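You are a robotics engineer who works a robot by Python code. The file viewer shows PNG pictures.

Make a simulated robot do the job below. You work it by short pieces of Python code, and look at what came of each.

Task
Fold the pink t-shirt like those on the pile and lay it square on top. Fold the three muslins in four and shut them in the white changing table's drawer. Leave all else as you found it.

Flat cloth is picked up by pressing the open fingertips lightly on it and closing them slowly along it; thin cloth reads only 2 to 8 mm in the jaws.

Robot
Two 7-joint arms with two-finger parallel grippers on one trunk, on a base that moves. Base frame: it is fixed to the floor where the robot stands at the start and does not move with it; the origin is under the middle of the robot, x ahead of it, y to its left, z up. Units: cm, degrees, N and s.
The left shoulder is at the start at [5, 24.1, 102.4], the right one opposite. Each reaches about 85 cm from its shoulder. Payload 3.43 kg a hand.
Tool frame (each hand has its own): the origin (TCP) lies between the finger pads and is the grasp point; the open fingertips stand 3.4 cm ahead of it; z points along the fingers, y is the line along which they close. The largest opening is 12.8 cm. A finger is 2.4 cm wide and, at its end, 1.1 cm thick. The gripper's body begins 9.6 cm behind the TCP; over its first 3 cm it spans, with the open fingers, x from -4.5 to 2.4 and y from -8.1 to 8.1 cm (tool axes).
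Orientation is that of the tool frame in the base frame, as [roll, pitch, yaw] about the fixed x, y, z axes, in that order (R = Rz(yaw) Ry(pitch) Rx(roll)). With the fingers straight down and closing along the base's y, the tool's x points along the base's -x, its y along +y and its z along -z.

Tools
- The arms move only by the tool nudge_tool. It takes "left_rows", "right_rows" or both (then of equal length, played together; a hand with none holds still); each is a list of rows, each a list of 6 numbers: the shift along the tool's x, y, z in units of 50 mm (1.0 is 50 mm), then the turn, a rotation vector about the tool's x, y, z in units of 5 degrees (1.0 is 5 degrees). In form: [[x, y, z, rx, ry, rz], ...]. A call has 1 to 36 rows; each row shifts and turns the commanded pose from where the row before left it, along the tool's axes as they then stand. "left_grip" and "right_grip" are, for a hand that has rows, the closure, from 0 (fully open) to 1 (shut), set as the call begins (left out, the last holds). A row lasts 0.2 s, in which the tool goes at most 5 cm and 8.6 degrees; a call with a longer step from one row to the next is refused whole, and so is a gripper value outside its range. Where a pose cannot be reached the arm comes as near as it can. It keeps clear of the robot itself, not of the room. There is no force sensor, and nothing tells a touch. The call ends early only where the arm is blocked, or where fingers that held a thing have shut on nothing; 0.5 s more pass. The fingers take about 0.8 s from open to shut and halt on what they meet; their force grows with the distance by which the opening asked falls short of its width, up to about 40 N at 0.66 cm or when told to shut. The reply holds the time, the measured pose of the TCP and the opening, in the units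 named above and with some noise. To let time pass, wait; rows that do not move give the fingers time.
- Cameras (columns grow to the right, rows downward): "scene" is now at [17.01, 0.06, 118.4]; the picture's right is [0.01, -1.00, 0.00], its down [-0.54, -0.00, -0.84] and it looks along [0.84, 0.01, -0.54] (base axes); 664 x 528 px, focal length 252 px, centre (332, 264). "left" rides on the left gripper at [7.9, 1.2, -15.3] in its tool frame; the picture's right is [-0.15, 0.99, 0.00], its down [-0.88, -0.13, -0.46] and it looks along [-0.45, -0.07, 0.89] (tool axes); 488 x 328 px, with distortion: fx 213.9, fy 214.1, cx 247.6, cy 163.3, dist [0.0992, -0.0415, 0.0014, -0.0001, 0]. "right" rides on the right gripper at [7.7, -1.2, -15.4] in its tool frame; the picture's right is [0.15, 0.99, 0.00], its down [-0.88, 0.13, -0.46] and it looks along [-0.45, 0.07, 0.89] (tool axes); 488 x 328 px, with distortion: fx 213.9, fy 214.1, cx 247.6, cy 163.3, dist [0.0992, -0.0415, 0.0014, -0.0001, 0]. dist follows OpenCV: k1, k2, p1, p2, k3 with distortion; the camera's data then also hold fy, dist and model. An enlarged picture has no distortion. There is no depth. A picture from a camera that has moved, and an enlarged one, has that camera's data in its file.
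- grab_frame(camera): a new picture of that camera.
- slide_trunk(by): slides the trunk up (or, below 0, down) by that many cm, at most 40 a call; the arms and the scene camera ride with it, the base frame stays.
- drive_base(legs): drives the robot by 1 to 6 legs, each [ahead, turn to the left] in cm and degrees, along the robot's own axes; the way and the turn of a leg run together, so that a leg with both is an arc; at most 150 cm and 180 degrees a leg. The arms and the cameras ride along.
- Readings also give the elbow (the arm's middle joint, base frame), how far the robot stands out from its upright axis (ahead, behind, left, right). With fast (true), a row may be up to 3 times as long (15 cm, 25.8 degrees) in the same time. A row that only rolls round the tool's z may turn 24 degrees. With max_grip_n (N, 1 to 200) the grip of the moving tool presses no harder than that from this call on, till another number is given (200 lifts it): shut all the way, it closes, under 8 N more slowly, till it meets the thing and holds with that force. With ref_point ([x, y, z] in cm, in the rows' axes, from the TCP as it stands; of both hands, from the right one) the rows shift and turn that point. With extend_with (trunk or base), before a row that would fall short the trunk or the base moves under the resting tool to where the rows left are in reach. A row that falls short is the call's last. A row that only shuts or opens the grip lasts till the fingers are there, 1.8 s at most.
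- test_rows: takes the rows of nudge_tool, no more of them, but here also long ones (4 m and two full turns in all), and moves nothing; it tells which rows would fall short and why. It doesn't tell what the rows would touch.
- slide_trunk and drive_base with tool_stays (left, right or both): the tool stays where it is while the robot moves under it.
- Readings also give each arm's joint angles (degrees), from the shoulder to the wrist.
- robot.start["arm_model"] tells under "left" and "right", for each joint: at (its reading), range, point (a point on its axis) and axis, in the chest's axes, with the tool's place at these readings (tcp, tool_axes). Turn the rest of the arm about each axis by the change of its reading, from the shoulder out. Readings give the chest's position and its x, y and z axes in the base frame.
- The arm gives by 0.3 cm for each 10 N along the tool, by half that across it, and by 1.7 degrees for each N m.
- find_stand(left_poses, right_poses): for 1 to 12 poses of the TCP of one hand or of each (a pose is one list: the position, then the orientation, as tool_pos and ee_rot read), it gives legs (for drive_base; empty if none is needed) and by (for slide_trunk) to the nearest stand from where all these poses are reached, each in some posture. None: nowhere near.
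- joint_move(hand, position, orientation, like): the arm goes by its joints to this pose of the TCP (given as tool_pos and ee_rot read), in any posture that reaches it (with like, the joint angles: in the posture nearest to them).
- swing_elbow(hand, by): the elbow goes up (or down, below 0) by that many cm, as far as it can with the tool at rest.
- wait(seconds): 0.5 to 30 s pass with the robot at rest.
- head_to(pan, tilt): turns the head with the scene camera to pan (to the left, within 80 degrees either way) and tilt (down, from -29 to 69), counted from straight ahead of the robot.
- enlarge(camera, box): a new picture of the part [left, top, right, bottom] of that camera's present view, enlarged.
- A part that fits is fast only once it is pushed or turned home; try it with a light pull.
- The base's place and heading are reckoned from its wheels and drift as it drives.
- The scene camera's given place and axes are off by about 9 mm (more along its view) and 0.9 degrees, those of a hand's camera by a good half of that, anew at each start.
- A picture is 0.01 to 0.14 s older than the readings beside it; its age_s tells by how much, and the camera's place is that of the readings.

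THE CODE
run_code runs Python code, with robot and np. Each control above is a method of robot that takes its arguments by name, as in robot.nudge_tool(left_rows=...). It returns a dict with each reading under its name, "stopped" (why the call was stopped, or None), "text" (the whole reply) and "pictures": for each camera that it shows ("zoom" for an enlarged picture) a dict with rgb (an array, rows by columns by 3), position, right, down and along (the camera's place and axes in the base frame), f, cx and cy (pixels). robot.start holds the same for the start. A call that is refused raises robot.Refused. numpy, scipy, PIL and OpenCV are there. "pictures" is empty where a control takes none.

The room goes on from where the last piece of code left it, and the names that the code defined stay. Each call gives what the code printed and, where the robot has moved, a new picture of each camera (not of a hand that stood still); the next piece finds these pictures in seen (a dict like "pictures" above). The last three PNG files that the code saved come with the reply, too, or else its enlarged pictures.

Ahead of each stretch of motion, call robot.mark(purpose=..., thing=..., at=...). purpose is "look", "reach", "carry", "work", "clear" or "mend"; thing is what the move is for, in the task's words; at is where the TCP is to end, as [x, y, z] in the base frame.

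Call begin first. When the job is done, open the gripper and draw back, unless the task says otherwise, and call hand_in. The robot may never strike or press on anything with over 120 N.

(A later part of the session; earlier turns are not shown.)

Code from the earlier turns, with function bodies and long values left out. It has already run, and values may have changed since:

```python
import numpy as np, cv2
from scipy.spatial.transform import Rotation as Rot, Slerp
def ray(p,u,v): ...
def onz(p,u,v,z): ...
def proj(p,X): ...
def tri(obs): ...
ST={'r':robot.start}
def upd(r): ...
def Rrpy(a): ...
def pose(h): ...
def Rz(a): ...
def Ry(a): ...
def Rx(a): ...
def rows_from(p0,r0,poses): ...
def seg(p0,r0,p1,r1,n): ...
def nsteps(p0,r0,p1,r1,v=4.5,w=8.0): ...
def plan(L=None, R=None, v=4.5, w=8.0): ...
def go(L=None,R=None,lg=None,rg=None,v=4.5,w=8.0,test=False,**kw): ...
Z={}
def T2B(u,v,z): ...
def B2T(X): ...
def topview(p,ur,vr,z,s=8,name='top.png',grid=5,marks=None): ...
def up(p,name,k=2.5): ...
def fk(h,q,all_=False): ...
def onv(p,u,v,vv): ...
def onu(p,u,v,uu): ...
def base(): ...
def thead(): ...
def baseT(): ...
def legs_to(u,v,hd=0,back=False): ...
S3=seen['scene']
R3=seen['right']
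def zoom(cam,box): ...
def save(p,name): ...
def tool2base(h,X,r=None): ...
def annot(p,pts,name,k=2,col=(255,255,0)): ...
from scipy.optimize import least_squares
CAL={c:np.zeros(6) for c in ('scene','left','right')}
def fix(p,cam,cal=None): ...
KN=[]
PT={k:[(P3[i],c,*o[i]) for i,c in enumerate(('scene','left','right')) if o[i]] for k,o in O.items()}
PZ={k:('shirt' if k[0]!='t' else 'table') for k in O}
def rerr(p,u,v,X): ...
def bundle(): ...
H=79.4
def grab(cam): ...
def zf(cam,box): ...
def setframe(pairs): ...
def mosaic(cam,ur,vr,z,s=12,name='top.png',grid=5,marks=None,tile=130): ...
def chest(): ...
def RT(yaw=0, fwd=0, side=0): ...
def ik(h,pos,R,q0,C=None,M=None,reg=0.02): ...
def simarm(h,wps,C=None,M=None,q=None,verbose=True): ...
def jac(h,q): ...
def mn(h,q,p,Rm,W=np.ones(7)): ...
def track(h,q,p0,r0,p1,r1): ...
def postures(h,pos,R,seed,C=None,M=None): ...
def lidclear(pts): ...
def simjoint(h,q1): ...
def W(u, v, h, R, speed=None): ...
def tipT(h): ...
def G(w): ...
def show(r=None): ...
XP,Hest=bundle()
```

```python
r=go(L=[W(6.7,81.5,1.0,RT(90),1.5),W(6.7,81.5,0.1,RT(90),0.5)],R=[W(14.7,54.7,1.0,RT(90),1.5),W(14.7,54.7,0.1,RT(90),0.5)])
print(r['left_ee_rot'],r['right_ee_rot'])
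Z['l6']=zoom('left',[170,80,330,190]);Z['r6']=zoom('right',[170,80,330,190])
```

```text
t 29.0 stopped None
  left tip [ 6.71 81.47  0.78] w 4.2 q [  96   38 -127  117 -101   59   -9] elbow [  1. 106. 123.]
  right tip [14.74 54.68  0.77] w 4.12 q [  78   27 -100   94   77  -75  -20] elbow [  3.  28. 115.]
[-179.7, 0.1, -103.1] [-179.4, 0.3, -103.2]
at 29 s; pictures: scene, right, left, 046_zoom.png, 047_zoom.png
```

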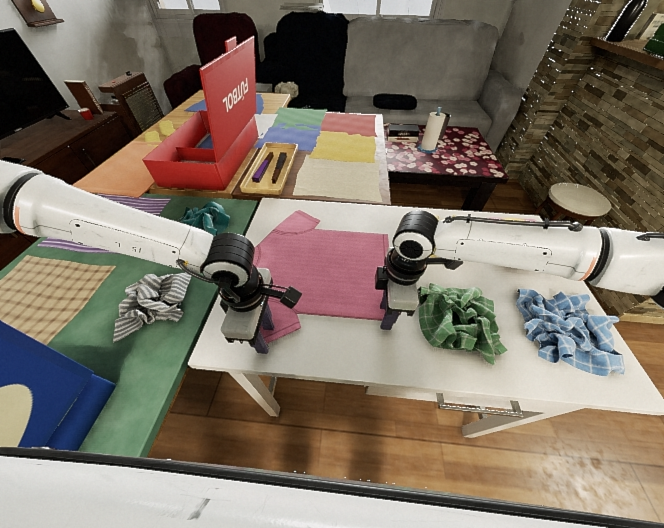

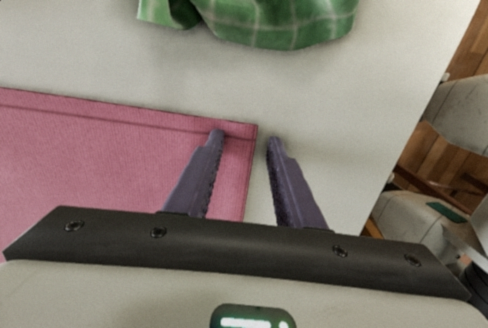

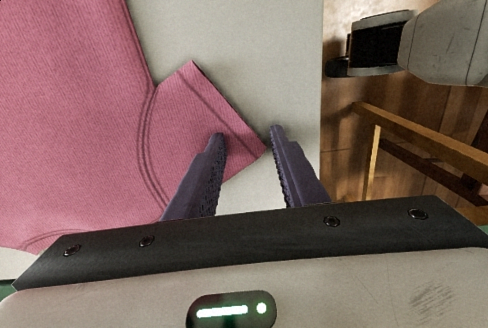

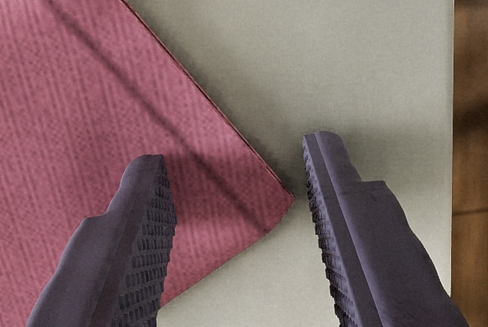

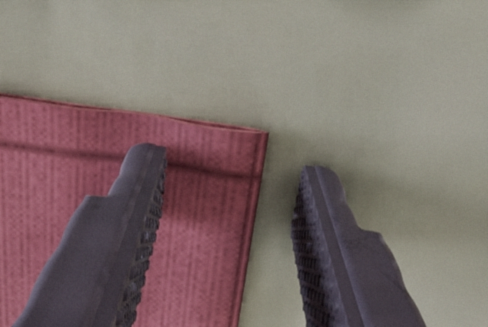

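```python
CMD={'left':W(6.7,81.5,0.1,RT(90)),'right':W(14.7,54.7,0.1,RT(90))}
H=80.1
mpose=pose
def pose(h): return CMD[h] if h in CMD else mpose(h)
def tipT(h):
    p,R=mpose(h); x=B2T(p+R.apply([0,0,3.4])); x[2]-=H; return x
def resync(*hs):
    for h in hs or ('left','right'): CMD.pop(h,None)
def integ(p,R,rows):
    p=np.array(p,float)
    for x in rows: p=p+R.apply(np.array(x[:3])*5); R=R*Rot.from_rotvec(np.array(x[3:])*5,degrees=True)
    return p,R
def play(rows,lg=None,rg=None,quiet=False,**kw):
    n=len(next(iter(rows.values())))
    for i in range(0,n,36):
        a={h+'_rows':x[i:i+36] for h,x in rows.items()}
        if i==0:
            if lg is not None:a['left_grip']=lg
            if rg is not None:a['right_grip']=rg
        st={h:pose(h) for h in rows}
        r=upd(robot.nudge_tool(**a,**kw))
        for h in rows: CMD[h]=integ(*st[h],rows[h][i:i+36])
        bad=[h for h in rows if np.linalg.norm(CMD[h][0]-mpose(h)[0])>1.2]
        if r['stopped'] or bad:
            print('STOPPED/OFF',bad,r['text']); resync(*rows); break
    if not quiet: show(r)
    return r
def go(L=None,R=None,lg=None,rg=None,v=4.5,w=8.0,test=False,hold=0,**kw):
    rows=plan(L,R,v,w)
    for h in rows: rows[h]+=[[0.]*6]*hold
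    if test:
        r=robot.test_rows(**{h+'_rows':x[:36] for h,x in rows.items()}); print(len(next(iter(rows.values()))),'rows:',r['text']); return r
    return play(rows,lg,rg,**kw)
robot.mark(purpose='reach',thing='pink t-shirt',at=list(W(6.7,81.5,0,RT(90))[0]))
r=go(L=[W(6.7,81.5,-0.15,RT(90))],R=[W(14.7,54.7,-0.15,RT(90))],lg=1,rg=1,max_grip_n=6,hold=9)
Z['l6']=zoom('left',[170,80,330,190]);Z['r6']=zoom('right',[170,80,330,190])
```

```text
t 31.7 stopped None
  left tip [ 6.85 81.44  0.12] w 1.04 q [  97   38 -126  117 -101   59  -10] elbow [  1. 106. 123.]
  right tip [14.82 54.67  0.11] w 0.56 q [  78   27 -100   94   77  -76  -20] elbow [  3.  28. 115.]
at 32 s; pictures: scene, right, left, 050_zoom.png, 051_zoom.png
```

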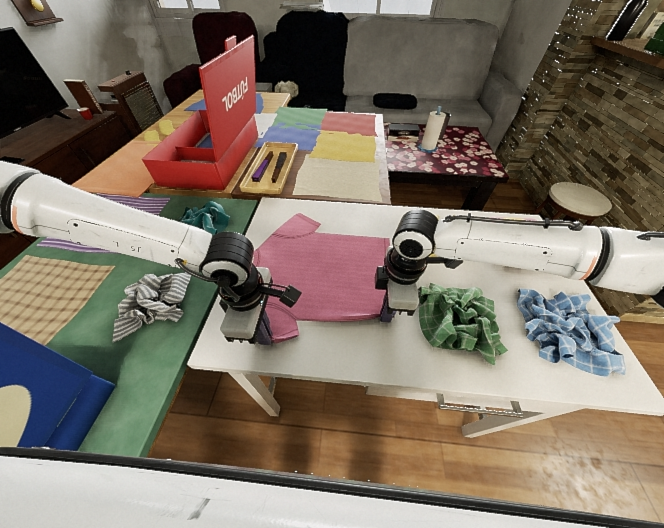

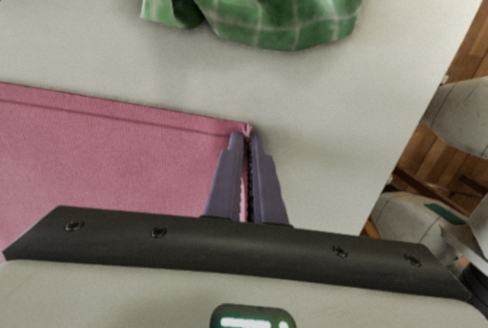

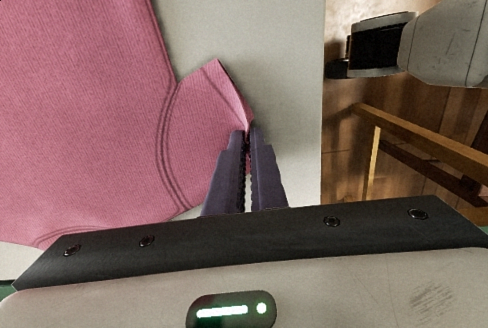

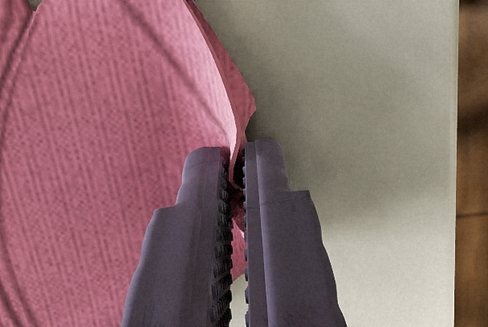

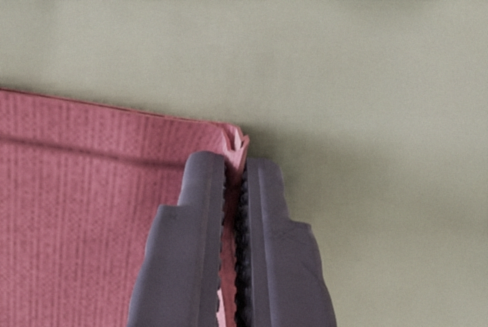

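```python
robot.mark(purpose='work',thing='pink t-shirt',at=list(W(21,81.5,1.2,RT(90))[0]))
Lw=[W(5.5,81.5,0.6,RT(90),1.2),W(-2,81.5,1.0,RT(90),1.8),W(0.5,81.5,5,RT(90),2.2),W(5,81.5,8.5,RT(90),2.2),W(10.5,81.5,9.5,RT(90,-3),2.2)]
Rw=[W(13.5,54.7,0.6,RT(90),1.2),W(6,54.7,0.8,RT(90),1.8),W(6.8,54.7,1.8,RT(90),2.2),W(8,54.7,2.8,RT(90),2.2),W(10,54.7,3.2,RT(90,-5),2.2)]
t=go(L=Lw,R=Rw,test=True)
r=go(L=Lw,R=Rw,lg=1,rg=1,max_grip_n=15)
mosaic('scene',(-8,52),(42,100),H+0.3,s=14)
```

```text
16 rows: every row is in reach
t 35.6 stopped None
  left tip [10.51 81.47  9.47] w 0.36 q [ 104   40 -116  111  -83   72  -23] elbow [ -0. 107. 126.]
  right tip [ 9.99 54.68  3.22] w 0.44 q [ 80  29 -98 102  84 -81 -17] elbow [  3.  27. 116.]
at 36 s; pictures: scene, right, left, top.png
```

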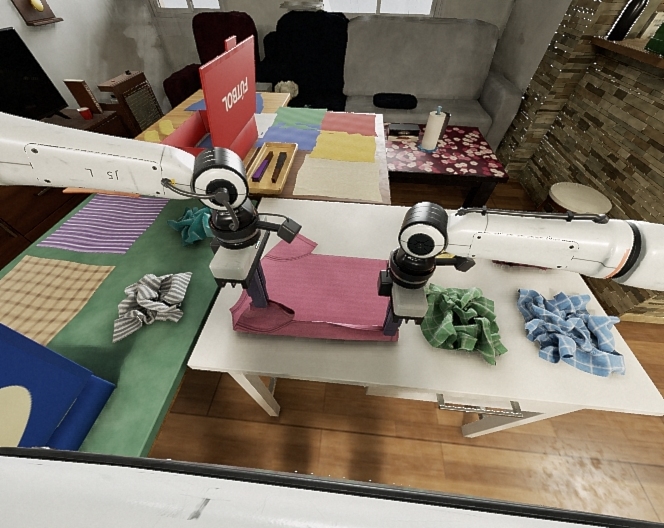

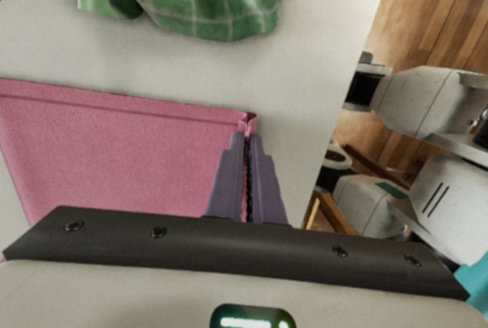

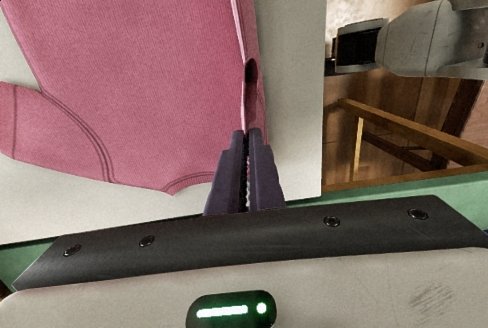

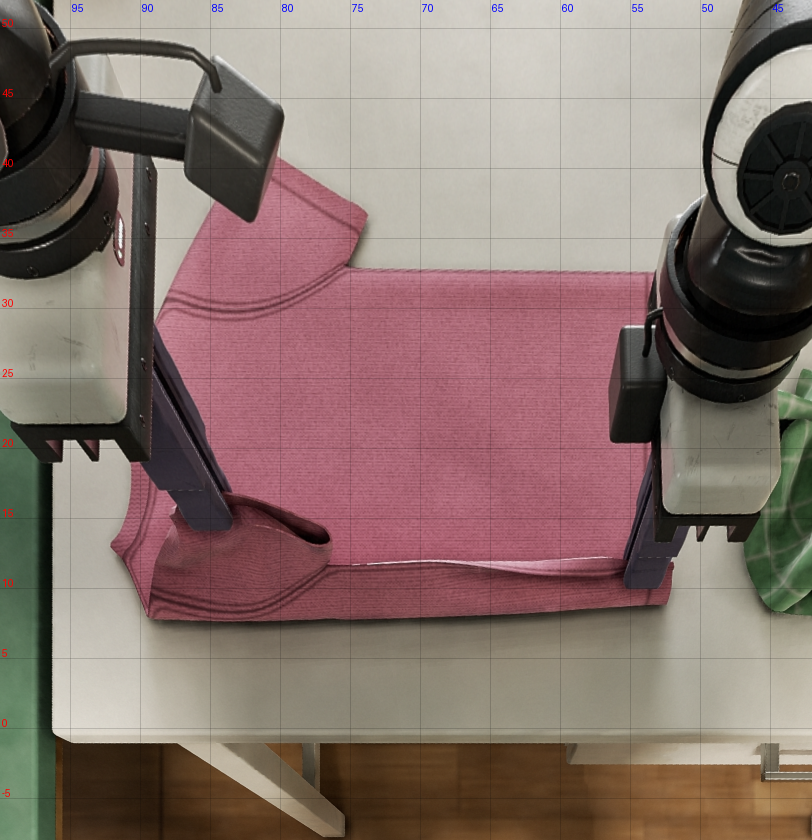

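```python
def bundle(Hfix=80.1):
    keys=list(PT); cams=('scene','left','right')
    X0=[tri([(fix(p,c),u,v) for p,c,u,v in PT[k]])[0] for k in keys]
    x0=np.r_[np.concatenate([CAL[c] for c in cams]),np.concatenate(X0)]
    def f(x):
        cal={c:x[6*i:6*i+6] for i,c in enumerate(cams)}; res=[]
        res+=list(cal['scene']/np.array([.6,.6,.6,.6,.6,.9]))
        for c in cams[1:]: res+=list(cal[c]/np.array([.35,.35,.35,.35,.35,.5]))
        for p,c,u,v,X,s in KN: res+=list(rerr(fix(p,c,cal),u,v,X)/s)
        for i,k in enumerate(keys):
            X=x[18+3*i:21+3*i]
            for p,c,u,v in PT[k]: res+=list(rerr(fix(p,c,cal),u,v,X)/0.12)
            if k in PZ: res.append((X[2]-Hfix-(0.35 if PZ[k]=='shirt' else 0))/(0.15 if PZ[k]=='shirt' else 0.08))
        return np.array(res)
    s=least_squares(f,x0); x=s.x
    for i,c in enumerate(cams): CAL[c]=x[6*i:6*i+6].copy()
    print('cost',s.cost,len(s.fun)); print(CAL)
    return {k:x[18+3*i:21+3*i] for i,k in enumerate(keys)}
XP=bundle()
for k,X in XP.items(): print(k,B2T(X))
print('NR',B2T(onz(fix(R3,'right'),105,67,H)),'FR',B2T(onz(fix(S3,'scene'),539,215,H)))
Lw=[W(15,81.5,7.5,RT(90,-8),2.0),W(19,81.5,4,RT(90,-14),1.8),W(21,81.5,1.3,RT(90,-18),1.5)]
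Rw=[W(11.6,54.7,2.9,RT(90,-12),2.0),W(12.9,54.7,2.0,RT(90,-20),2.0),W(13.6,54.7,1.1,RT(90,-26),2.0)]
t=go(L=Lw,R=Rw,test=True)
r=go(L=Lw,R=Rw)
mosaic('scene',(-8,52),(42,100),H+0.3,s=14)
```

```text
cost 27.723801484686728 170
{'scene': array([-0.25,  0.22, -0.74, -0.36,  0.59, -0.07]), 'left': array([ 0.25,  0.02, -0.43, -0.08,  0.85,  0.26]), 'right': array([-0.08,  0.1 ,  0.33,  0.09,  0.22,  0.17])}
nkN [23.6  92.49 80.45]
nkF [33.54 92.5  80.44]
pitN [13.44 75.7  80.41]
slNlo [10.01 74.3  80.44]
slNhi [ 4.96 82.36 80.45]
pitF [43.7  75.58 80.41]
slFlo [47.46 74.25 80.51]
slFhi [52.42 82.13 80.42]
tNL [-0.08 96.49 80.09]
tFL [58.17 96.42 80.11]
gc [ 9.2  28.45 80.17]
hemN [13.69 52.71 80.4 ]
NR [-0.17  1.44 80.1 ] FR [58.43  1.28 80.1 ]
10 rows: every row is in reach
t 38.9 stopped None
  left tip [20.98 81.52  1.27] w 0.36 q [  84   17 -112   52  -69   84  -58] elbow [  5.  96. 118.]
  right tip [13.57 54.68  1.06] w 0.44 q [ 75  14 -95  60 100 -93 -44] elbow [  4.  35. 113.]
at 39 s; pictures: scene, right, left, top.png
```

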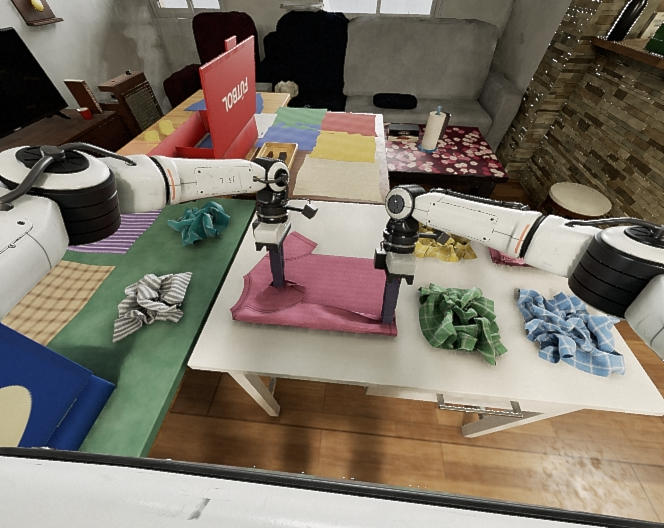

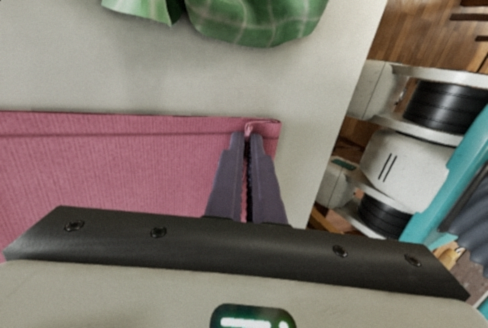

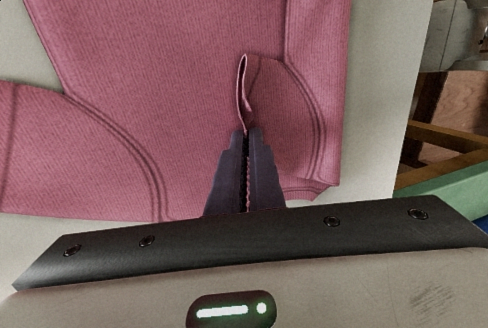

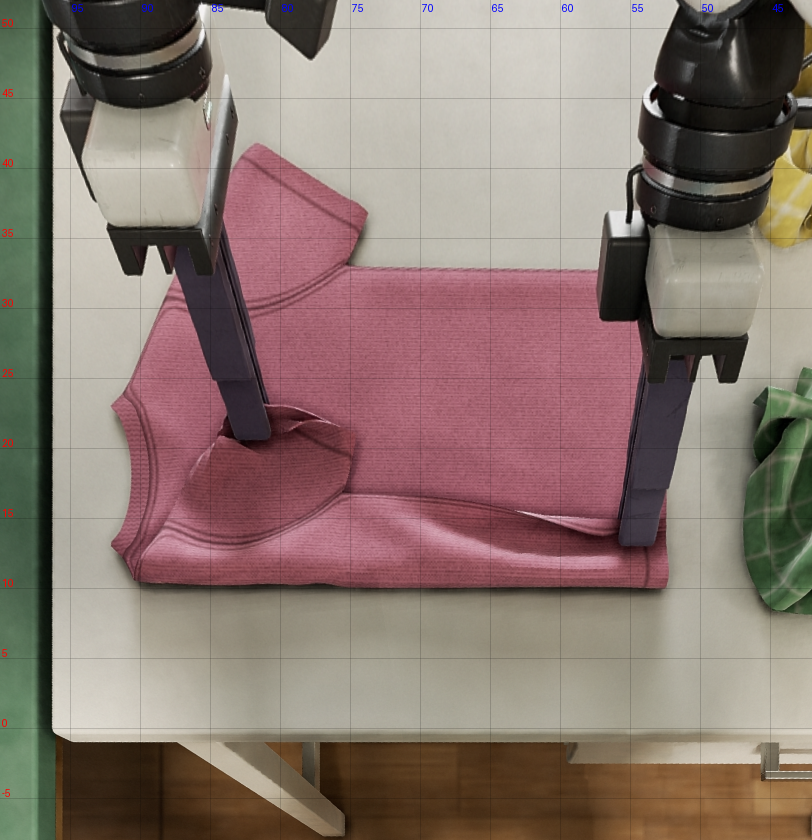

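```python
robot.mark(purpose='clear',thing='pink t-shirt',at=list(W(25,81.5,8,RT(90))[0]))
rows=plan(L=[W(21.8,81.5,1.5,RT(90,-18),0.5),W(24.5,81.5,2.5,RT(90,-10),1.2),W(26,81.5,8,RT(90,0),2.5)],R=[W(14.4,54.7,1.3,RT(90,-26),0.5),W(17.5,54.7,2.2,RT(90,-16),1.2),W(20,54.5,8,RT(90,0),2.5)])
for h in rows: rows[h]=[[0.]*6]*2+rows[h]
r=play(rows,lg=G(4.2),rg=G(4.2))
def drive(legs,**kw):
    r=upd(robot.drive_base(legs=legs,**kw)); resync(); show(r); print('base',baseT(),r['stands out']); return r
robot.mark(purpose='reach',thing='pink t-shirt',at=list(W(40,81,0,RT(90))[0]))
r=drive([[9.5,0]])
mosaic('scene',(-8,62),(42,100),H+0.3,s=13)
```

```text
t 41.8 stopped None
  left tip [26.09 81.53  7.91] w 4.16 q [  96   25 -114   71  -77   72  -47] elbow [  4. 100. 124.]
  right tip [19.99 54.43  8.02] w 4.24 q [ 86  24 -96  86  87 -82 -29] elbow [  4.  29. 119.]
t 43.2 stopped None
  left tip [35.31 81.45  7.83] w 4.16 q [  96   25 -114   71  -77   72  -47] elbow [ 13. 100. 124.]
  right tip [29.24 54.37  7.95] w 4.24 q [ 86  24 -96  85  87 -82 -29] elbow [ 13.  29. 119.]
base (array([-20.56,  64.32]), np.float64(-0.5068042227456075)) [63.0, 28.0, 43.0, 41.0]
at 43 s; pictures: scene, right, left, top.png
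```

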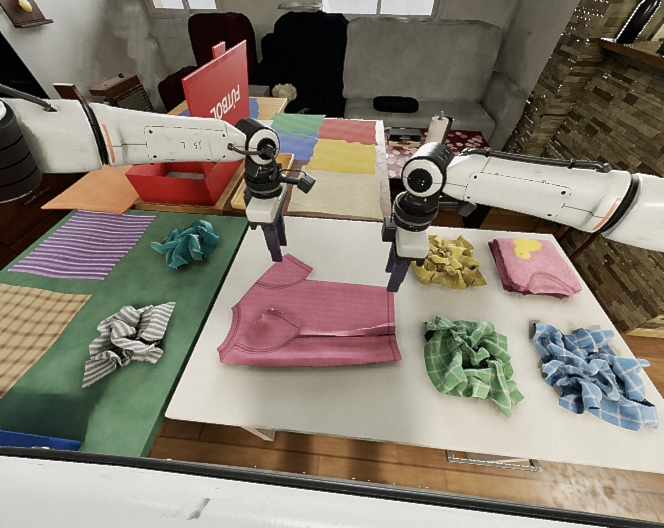

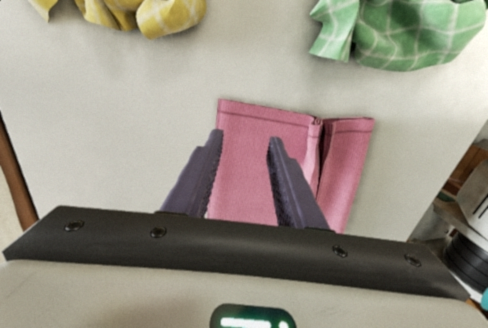

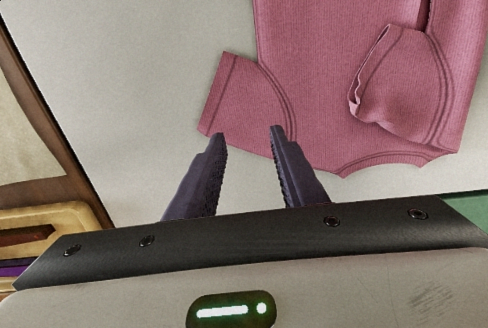

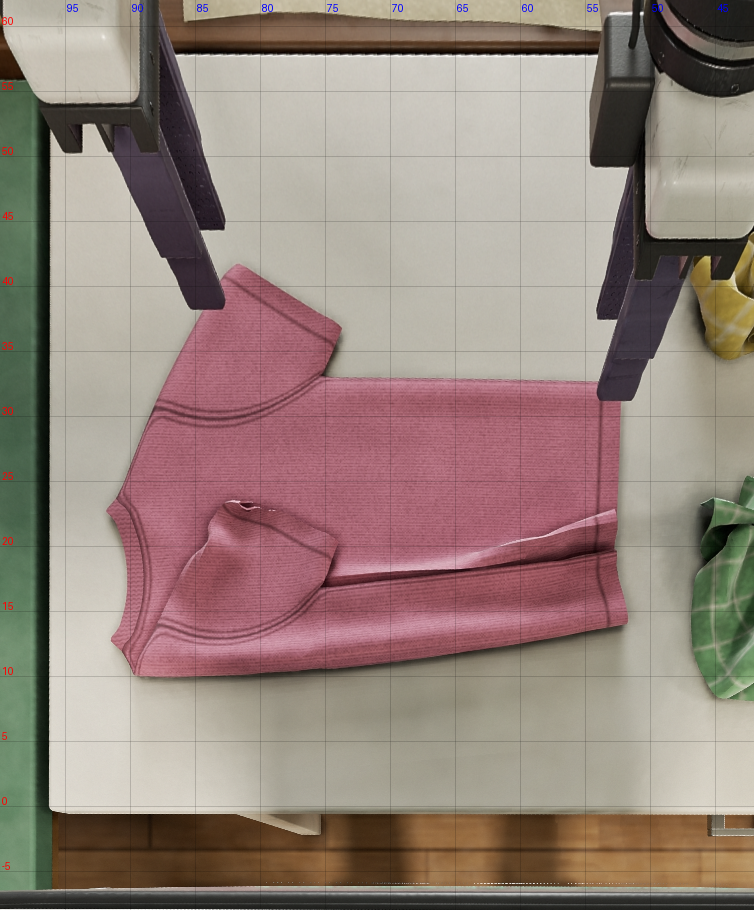

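```python
Z['r7']=zf('right',[200,80,390,240]); up(Z['r7'],'a.png',2)
Z['s7']=zf('scene',[290,270,420,375]); up(Z['s7'],'b.png',1.5)
Z['l7']=zf('left',[300,0,487,190]); up(Z['l7'],'c.png',2)
```

```text
at 43 s; pictures: a.png, b.png, c.png
```

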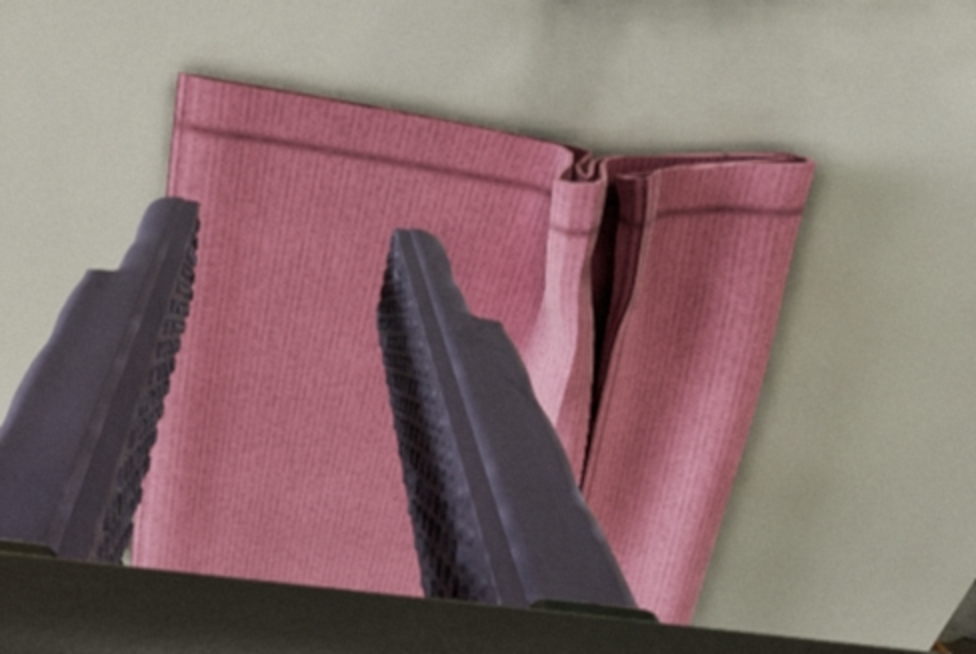

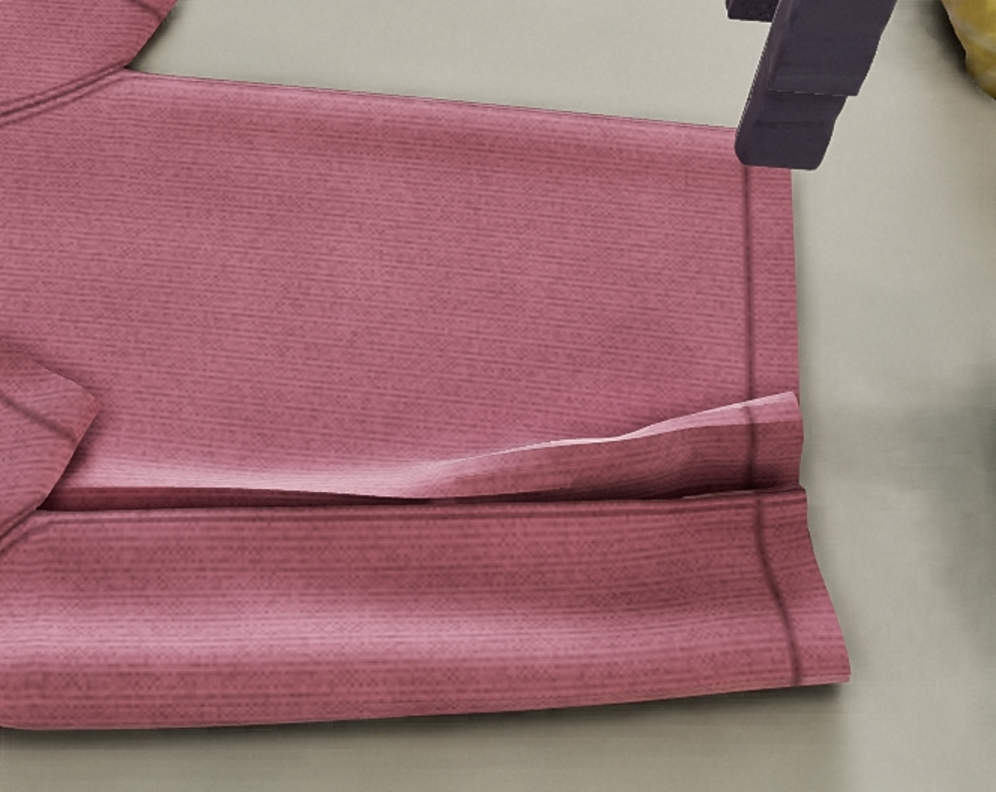

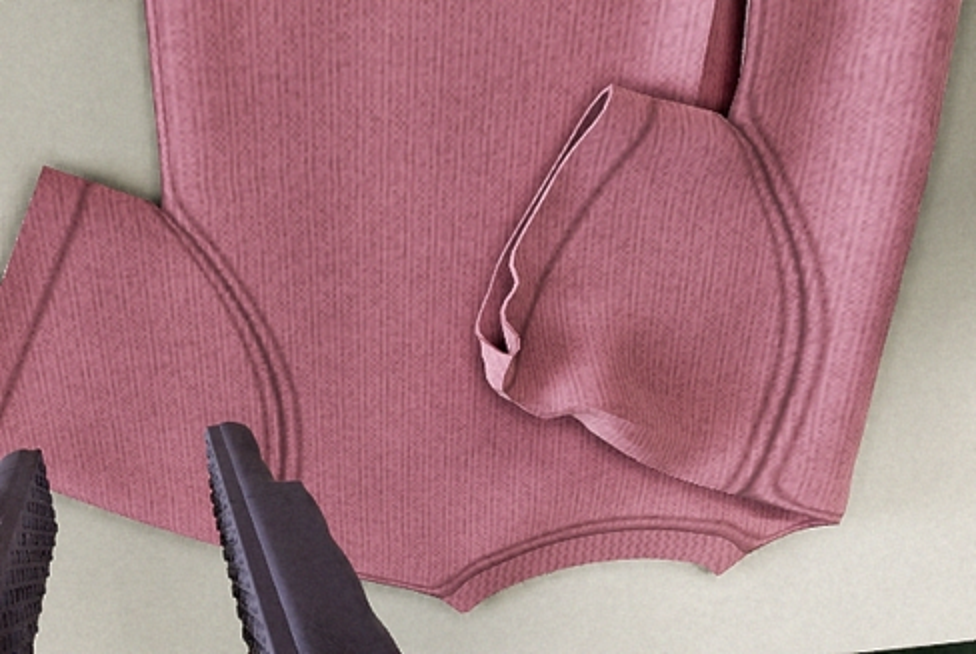

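```python
robot.mark(purpose='mend',thing='pink t-shirt',at=list(W(18,55.5,0,RT(90))[0]))
r=go(R=[W(20.1,55.5,5,RT(90,1),3),W(20.1,55.5,1.2,RT(90,-1),2),W(20.1,55.5,0.0,RT(90,-1),0.6)],rg=G(7.0),L=[W(39,81,5,RT(90)),W(40,80.8,3,RT(90)),W(40,80.8,2.5,RT(90))])
Z['r7']=zf('right',[150,60,390,240]); up(Z['r7'],'a.png',2)
```

```text
t 45.4 stopped None
  left tip [40.01 80.81  2.57] w 4.16 q [  87   14 -113   48  -76   71  -58] elbow [ 15.  94. 119.]
  right tip [20.15 55.49  0.25] w 7.04 q [  78   27 -101  101   77  -76  -14] elbow [ 12.  28. 115.]
at 45 s; pictures: scene, right, left, a.png
```

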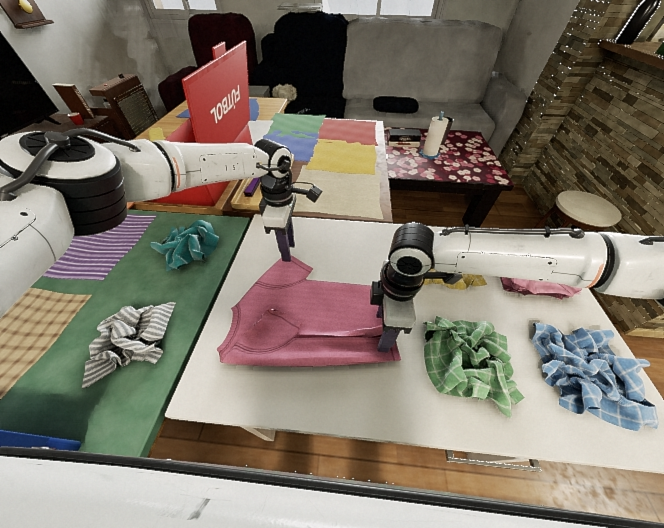

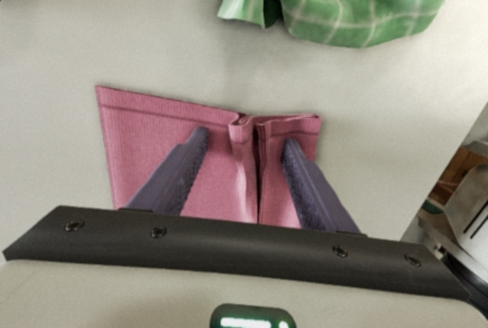

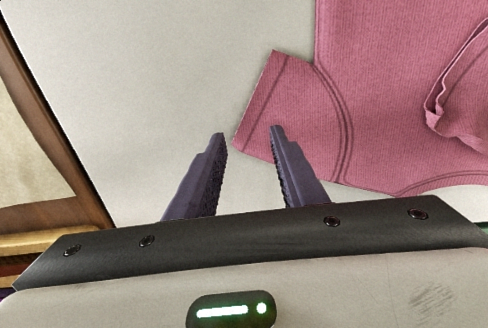

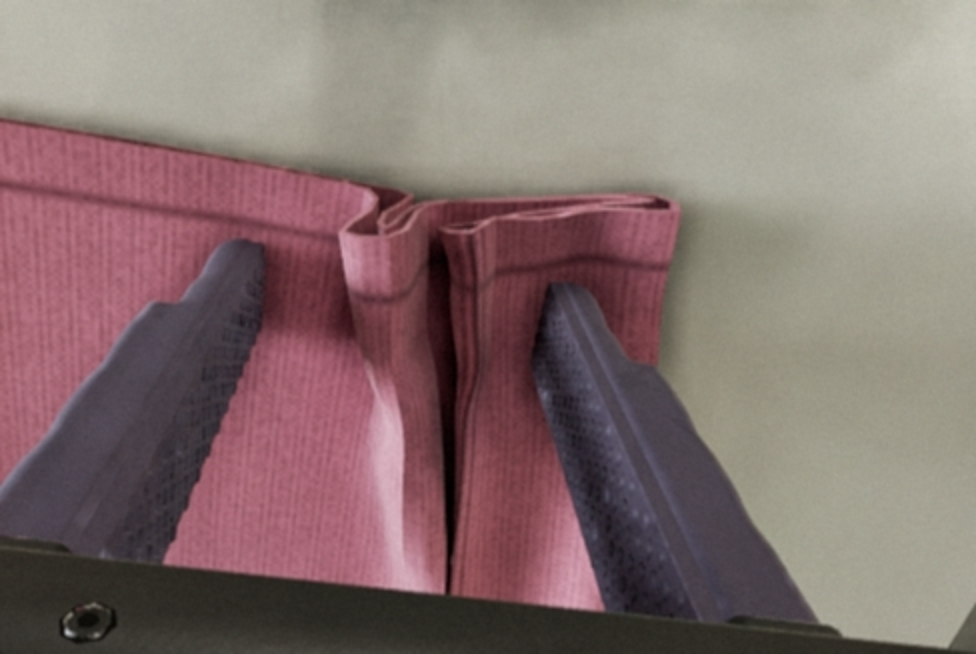

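```python
r=go(R=[W(18.0,55.5,0.0,RT(90,-1),1.1)],rg=G(11.2),hold=2)
Z['r7']=zf('right',[120,60,400,240]); up(Z['r7'],'a.png',2)
mosaic('scene',(0,48),(42,100),H+0.3,s=13)
```

```text
t 46.5 stopped None
  left tip [40.01 80.85  2.55] w 4.16 q [  87   14 -113   48  -76   71  -58] elbow [ 15.  94. 119.]
  right tip [18.12 55.58  0.25] w 11.16 q [  78   28 -102  105   75  -76  -10] elbow [ 12.  27. 115.]
at 47 s; pictures: scene, right, a.png, top.png
```

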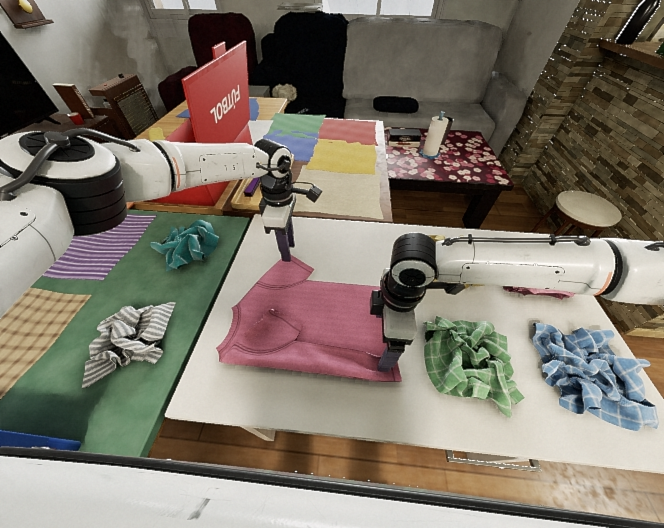

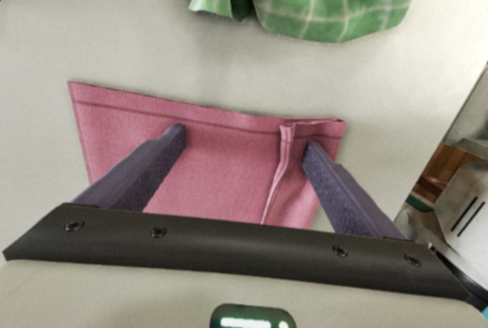

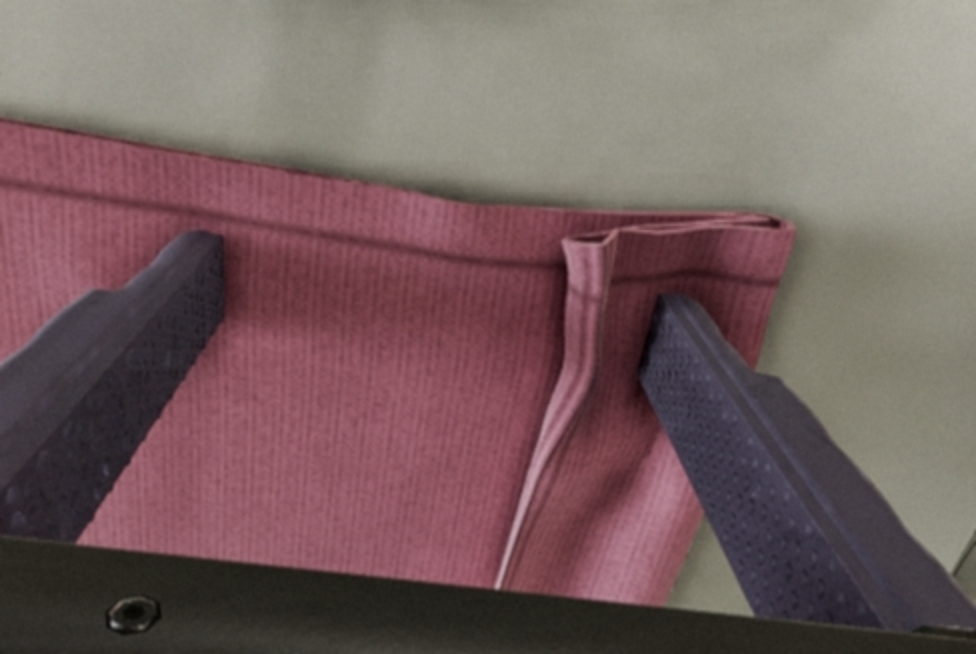

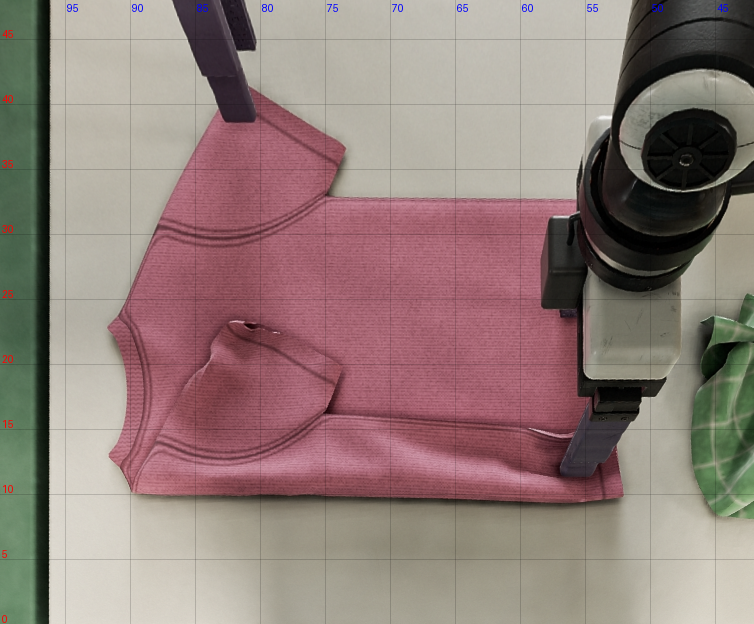

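```python
print(B2T(onz(fix(seen['right'],'right'),69,82,H+.3)), B2T(onz(Z['r7'],590/2,242/2,H+1.8)), B2T(onz(Z['r7'],610/2,235/2,H+.6)))
print(B2T(onz(grab('left'),232,148,H+.3)))
r=go(R=[W(18.2,55.0,2.4,RT(90),1.5),W(20.3,54.3,2.4,RT(90),1.5),W(21.2,54.3,1.0,RT(90),1.0),W(21.5,54.3,0.2,RT(90),0.6),W(21.5,54.3,3.5,RT(90),2)])
robot.mark(purpose='reach',thing='pink t-shirt',at=list(W(31.7,54.5,0,RT(90))[0]))
r=go(R=[W(29,54.5,4,RT(90),2.5),W(31.6,54.6,2.2,RT(90),2)],rg=G(3.8))
Z['r7']=zf('right',[170,80,460,240]); up(Z['r7'],'a.png',2)
```

```text
[32.36 52.38 80.4 ] [14.95 53.02 81.9 ] [14.19 53.13 80.7 ]
[41.91 82.24 80.4 ]
t 48.9 stopped None
  left tip [40.02 80.84  2.54] w 4.16 q [  87   14 -113   48  -76   71  -58] elbow [ 15.  94. 119.]
  right tip [21.57 54.34  3.59] w 11.2 q [ 82  30 -99 102  80 -78 -16] elbow [ 12.  27. 117.]
t 50.7 stopped None
  left tip [40.01 80.85  2.54] w 4.16 q [  87   14 -113   48  -76   71  -58] elbow [ 15.  94. 119.]
  right tip [31.6  54.63  2.2 ] w 8.8 q [ 80  20 -98  74  84 -77 -34] elbow [ 14.  32. 116.]
at 51 s; pictures: scene, right, a.png
```

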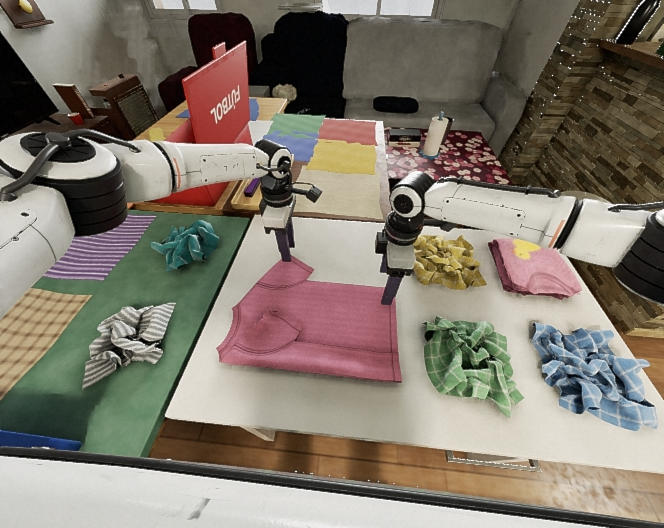

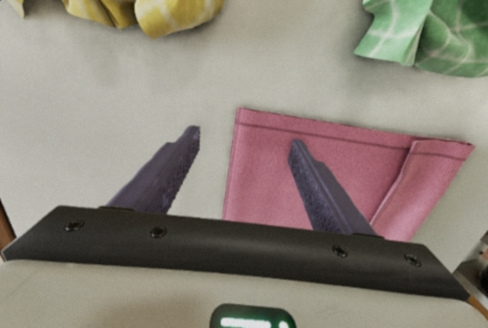

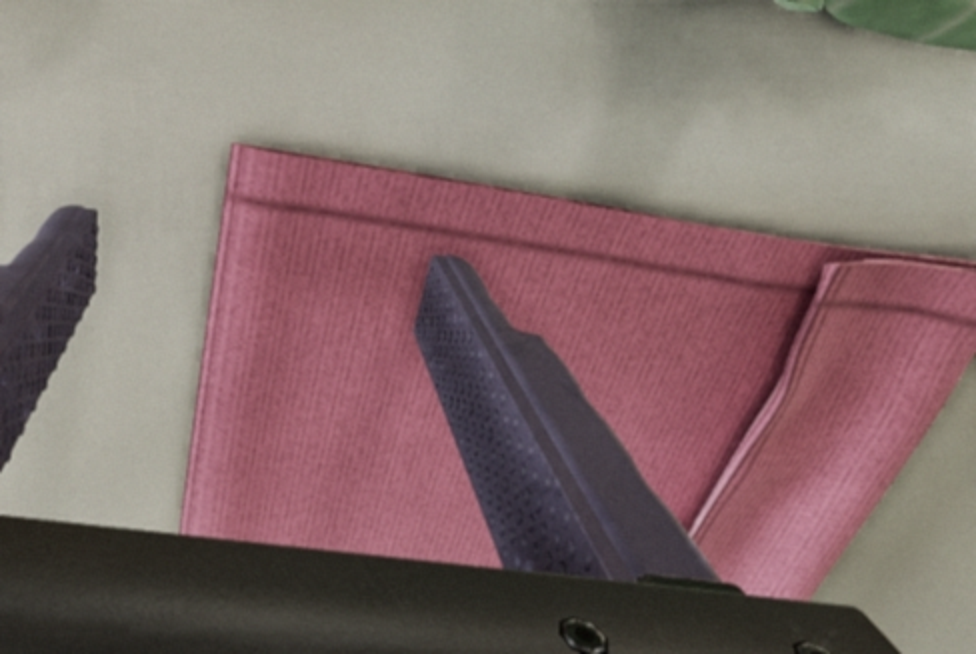

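```python
def pinch(L=None,R=None,n=6,hold=11):
    # L,R True: close that hand slowly
    rows={h:[[0.]*6]*hold for h,x in (('left',L),('right',R)) if x}
    return play(rows,lg=1 if L else None,rg=1 if R else None,max_grip_n=n)
r=go(L=[W(40.2,80.8,1.2,RT(90),0.7),W(40.2,80.8,-0.15,RT(90),0.6)],R=[W(31.6,54.6,1.2,RT(90),0.7),W(31.6,54.6,-0.15,RT(90),0.6)],rg=G(3.8),lg=G(4.2),max_grip_n=200)
if abs(r['right_gripper_width']-3.8)<0.4:
    r=pinch(True,True)
Z['l6']=zoom('left',[170,80,330,190]);Z['r6']=zoom('right',[170,80,330,190])
```

```text
t 54.3 stopped None
  left tip [40.21 80.82  0.13] w 4.16 q [  84   12 -113   43  -76   69  -60] elbow [ 15.  93. 117.]
  right tip [31.6  54.61  0.13] w 3.8 q [ 78  19 -98  72  82 -75 -35] elbow [ 13.  32. 115.]
t 59.5 stopped None
  left tip [40.21 80.76  0.13] w 0.4 q [  84   12 -113   43  -76   69  -60] elbow [ 15.  93. 117.]
  right tip [31.65 54.66  0.14] w 0.44 q [ 78  19 -98  73  82 -75 -35] elbow [ 13.  32. 115.]
at 60 s; pictures: scene, right, left, 103_zoom.png, 104_zoom.png
```

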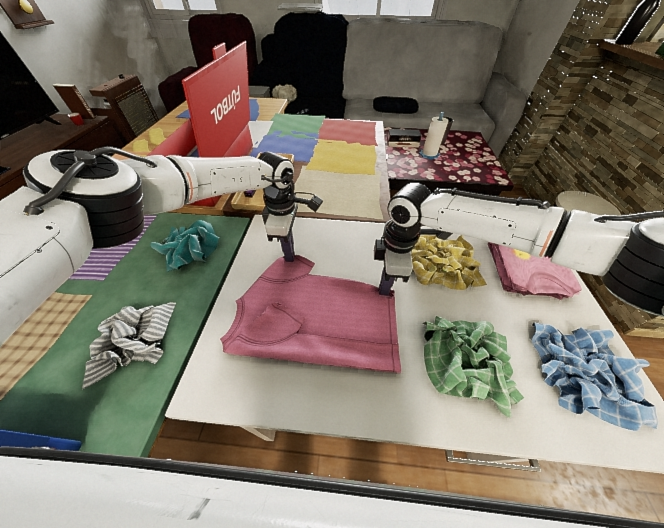

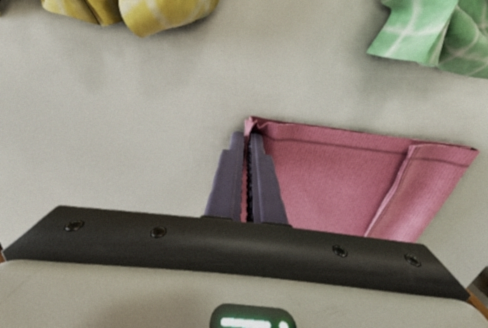

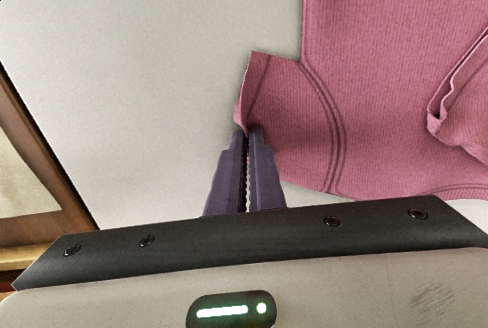

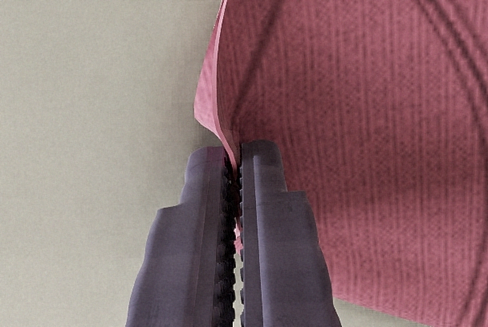

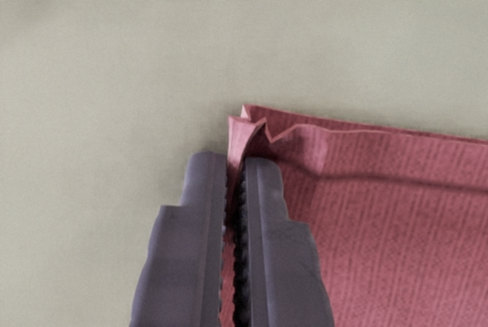

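```python
def sim(L=None,R=None,v=4.5,w=8.0):
    C,M=chest()
    for h,wps in (('left',L),('right',R)):
        if wps is None: continue
        q=np.array(ST['r'][h+'_joint angles'],float); cur=pose(h)
        for wp in wps:
            mc=99;me=0
            for p,r in seg(*cur,wp[0],wp[1],nsteps(*cur,wp[0],wp[1],2.5,6)):
                q,e=mn(h,q,M.T@(p-C),M.T@r.as_matrix()); tc,Rt,pts=fk(h,q,True); pts=pts@M.T+C; me=max(me,e)
                if h=='left': mc=min(mc,lidclear(pts[[1,3,5]]))
            cur=wp[:2]
            print(h[0],B2T(wp[0]).round(1),'q',q.round().astype(int),'err %.1f'%me,'elbow',B2T(pts[3]).round(),'wrist',B2T(pts[5]).round(),'lid %.1f'%mc if h=='left' else '')
mosaic('scene',(0,48),(42,100),H+0.3,s=13,name='a.png')
robot.mark(purpose='work',thing='pink t-shirt',at=list(W(17.8,80.8,1.8,RT(90,30))[0]))
Lw=[W(39.3,80.8,3.5,RT(90),1.8),W(35,80.8,8,RT(90,4),2.2),W(29,80.8,9.8,RT(90,10),2.2),W(23,80.8,7.8,RT(90,18),2.2),W(19.3,80.8,4.2,RT(90,26),1.8),W(17.9,80.8,1.9,RT(90,30),1.3)]
Rw=[W(31.3,54.6,1.2,RT(90),2.2),W(30.2,54.6,2.3,RT(90,5),2.2),W(28.6,54.6,2.8,RT(90,14),2.2),W(27.0,54.6,2.6,RT(90,26),2.2),W(26.0,54.6,1.9,RT(90,37),2.2),W(25.5,54.6,1.3,RT(90,42),2.2)]
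sim(Lw,Rw); t=go(L=Lw,R=Rw,test=True)
```

```text
l [39.3 80.8 87. ] q [  88   16 -113   52  -77   71  -56] err 0.0 elbow [ 15.  95. 120.] wrist [ 39.  81. 111.] lid 17.1
l [34.8 80.8 91.5] q [  98   27 -115   78  -82   68  -41] err 0.0 elbow [ 13. 101. 125.] wrist [ 33.  81. 115.] lid 16.8
l [28.4 80.8 93.2] q [ 105   35 -118  103  -92   64  -23] err 0.0 elbow [ 10. 105. 127.] wrist [ 24.  81. 116.] lid 16.7
l [21.9 80.8 91.1] q [ 105   40 -124  124 -114   62    1] err 0.0 elbow [  9. 107. 127.] wrist [ 15.  81. 114.] lid 16.2
l [17.8 80.8 87.4] q [  97   39 -129  134 -139   68   20] err 0.0 elbow [  9. 107. 124.] wrist [  7.  81. 109.] lid 14.5
l [16.2 80.8 84.9] q [  91   38 -132  135 -152   73   28] err 0.0 elbow [ 10. 106. 121.] wrist [  4.  81. 105.] lid 13.3
r [31.3 54.6 84.7] q [ 79  20 -98  74  83 -76 -34] err 0.0 elbow [ 13.  32. 116.] wrist [ 31.  55. 108.] 
r [29.9 54.6 85.8] q [ 81  24 -99  85  78 -74 -26] err 0.0 elbow [ 13.  30. 116.] wrist [ 28.  55. 109.] 
r [27.8 54.6 86.2] q [  81   28 -102  100   65  -72  -12] err 0.0 elbow [ 12.  27. 117.] wrist [ 22.  55. 109.] 
r [25.5 54.6 85.8] q [  80   30 -107  113   46  -73    4] err 0.0 elbow [ 11.  26. 116.] wrist [ 15.  55. 107.] 
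r [24.  54.6 84.7] q [  76   30 -112  119   26  -79   16] err 0.0 elbow [ 11.  26. 114.] wrist [ 10.  55. 104.] 
r [23.2 54.6 83.9] q [  73   29 -115  120   17  -82   21] err 0.0 elbow [ 11.  27. 113.] wrist [  7.  55. 101.] 
20 rows: every row is in reach
at 60 s; pictures: scene, a.png
```

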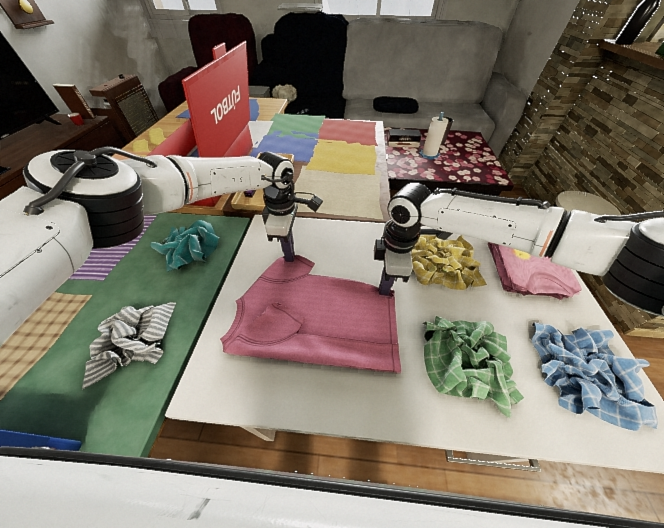

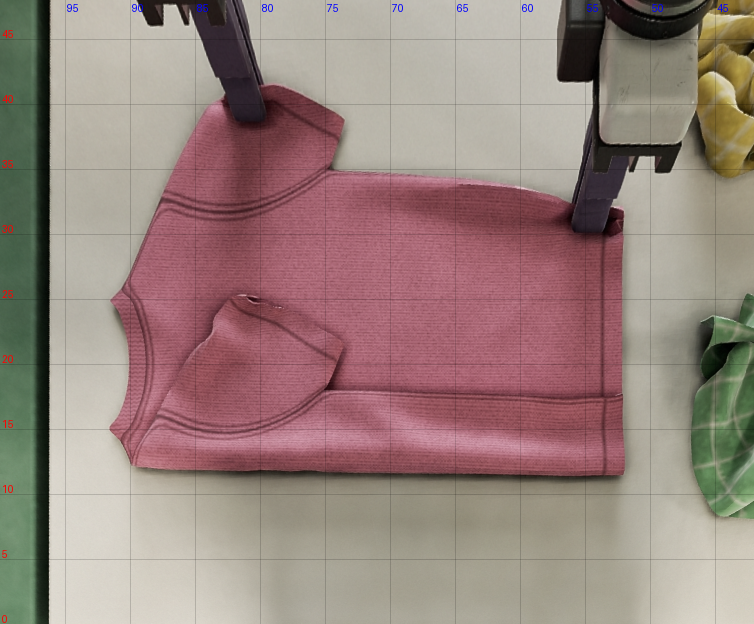

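```python
Lw[-1]=W(18.3,80.8,1.9,RT(90,30),1.3); Lw[-2]=W(19.7,80.8,4.2,RT(90,26),1.8)
r=go(L=Lw,R=Rw,lg=1,rg=1,max_grip_n=10)
mosaic('scene',(0,48),(42,100),H+0.6,s=13,name='a.png')
mosaic('left',(5,36),(62,97),H+0.6,s=18,name='b.png')
mosaic('right',(5,36),(45,75),H+0.6,s=18,name='c.png')
```

```text
t 63.8 stopped None
  left tip [18.34 80.78  1.95] w 0.4 q [  88   40 -129  135 -152   74   24] elbow [  9. 107. 119.]
  right tip [25.5  54.68  1.38] w 0.44 q [  73   28 -116  120   17  -82   21] elbow [ 11.  27. 112.]
at 64 s; pictures: scene, right, left, a.png, b.png, c.png
```

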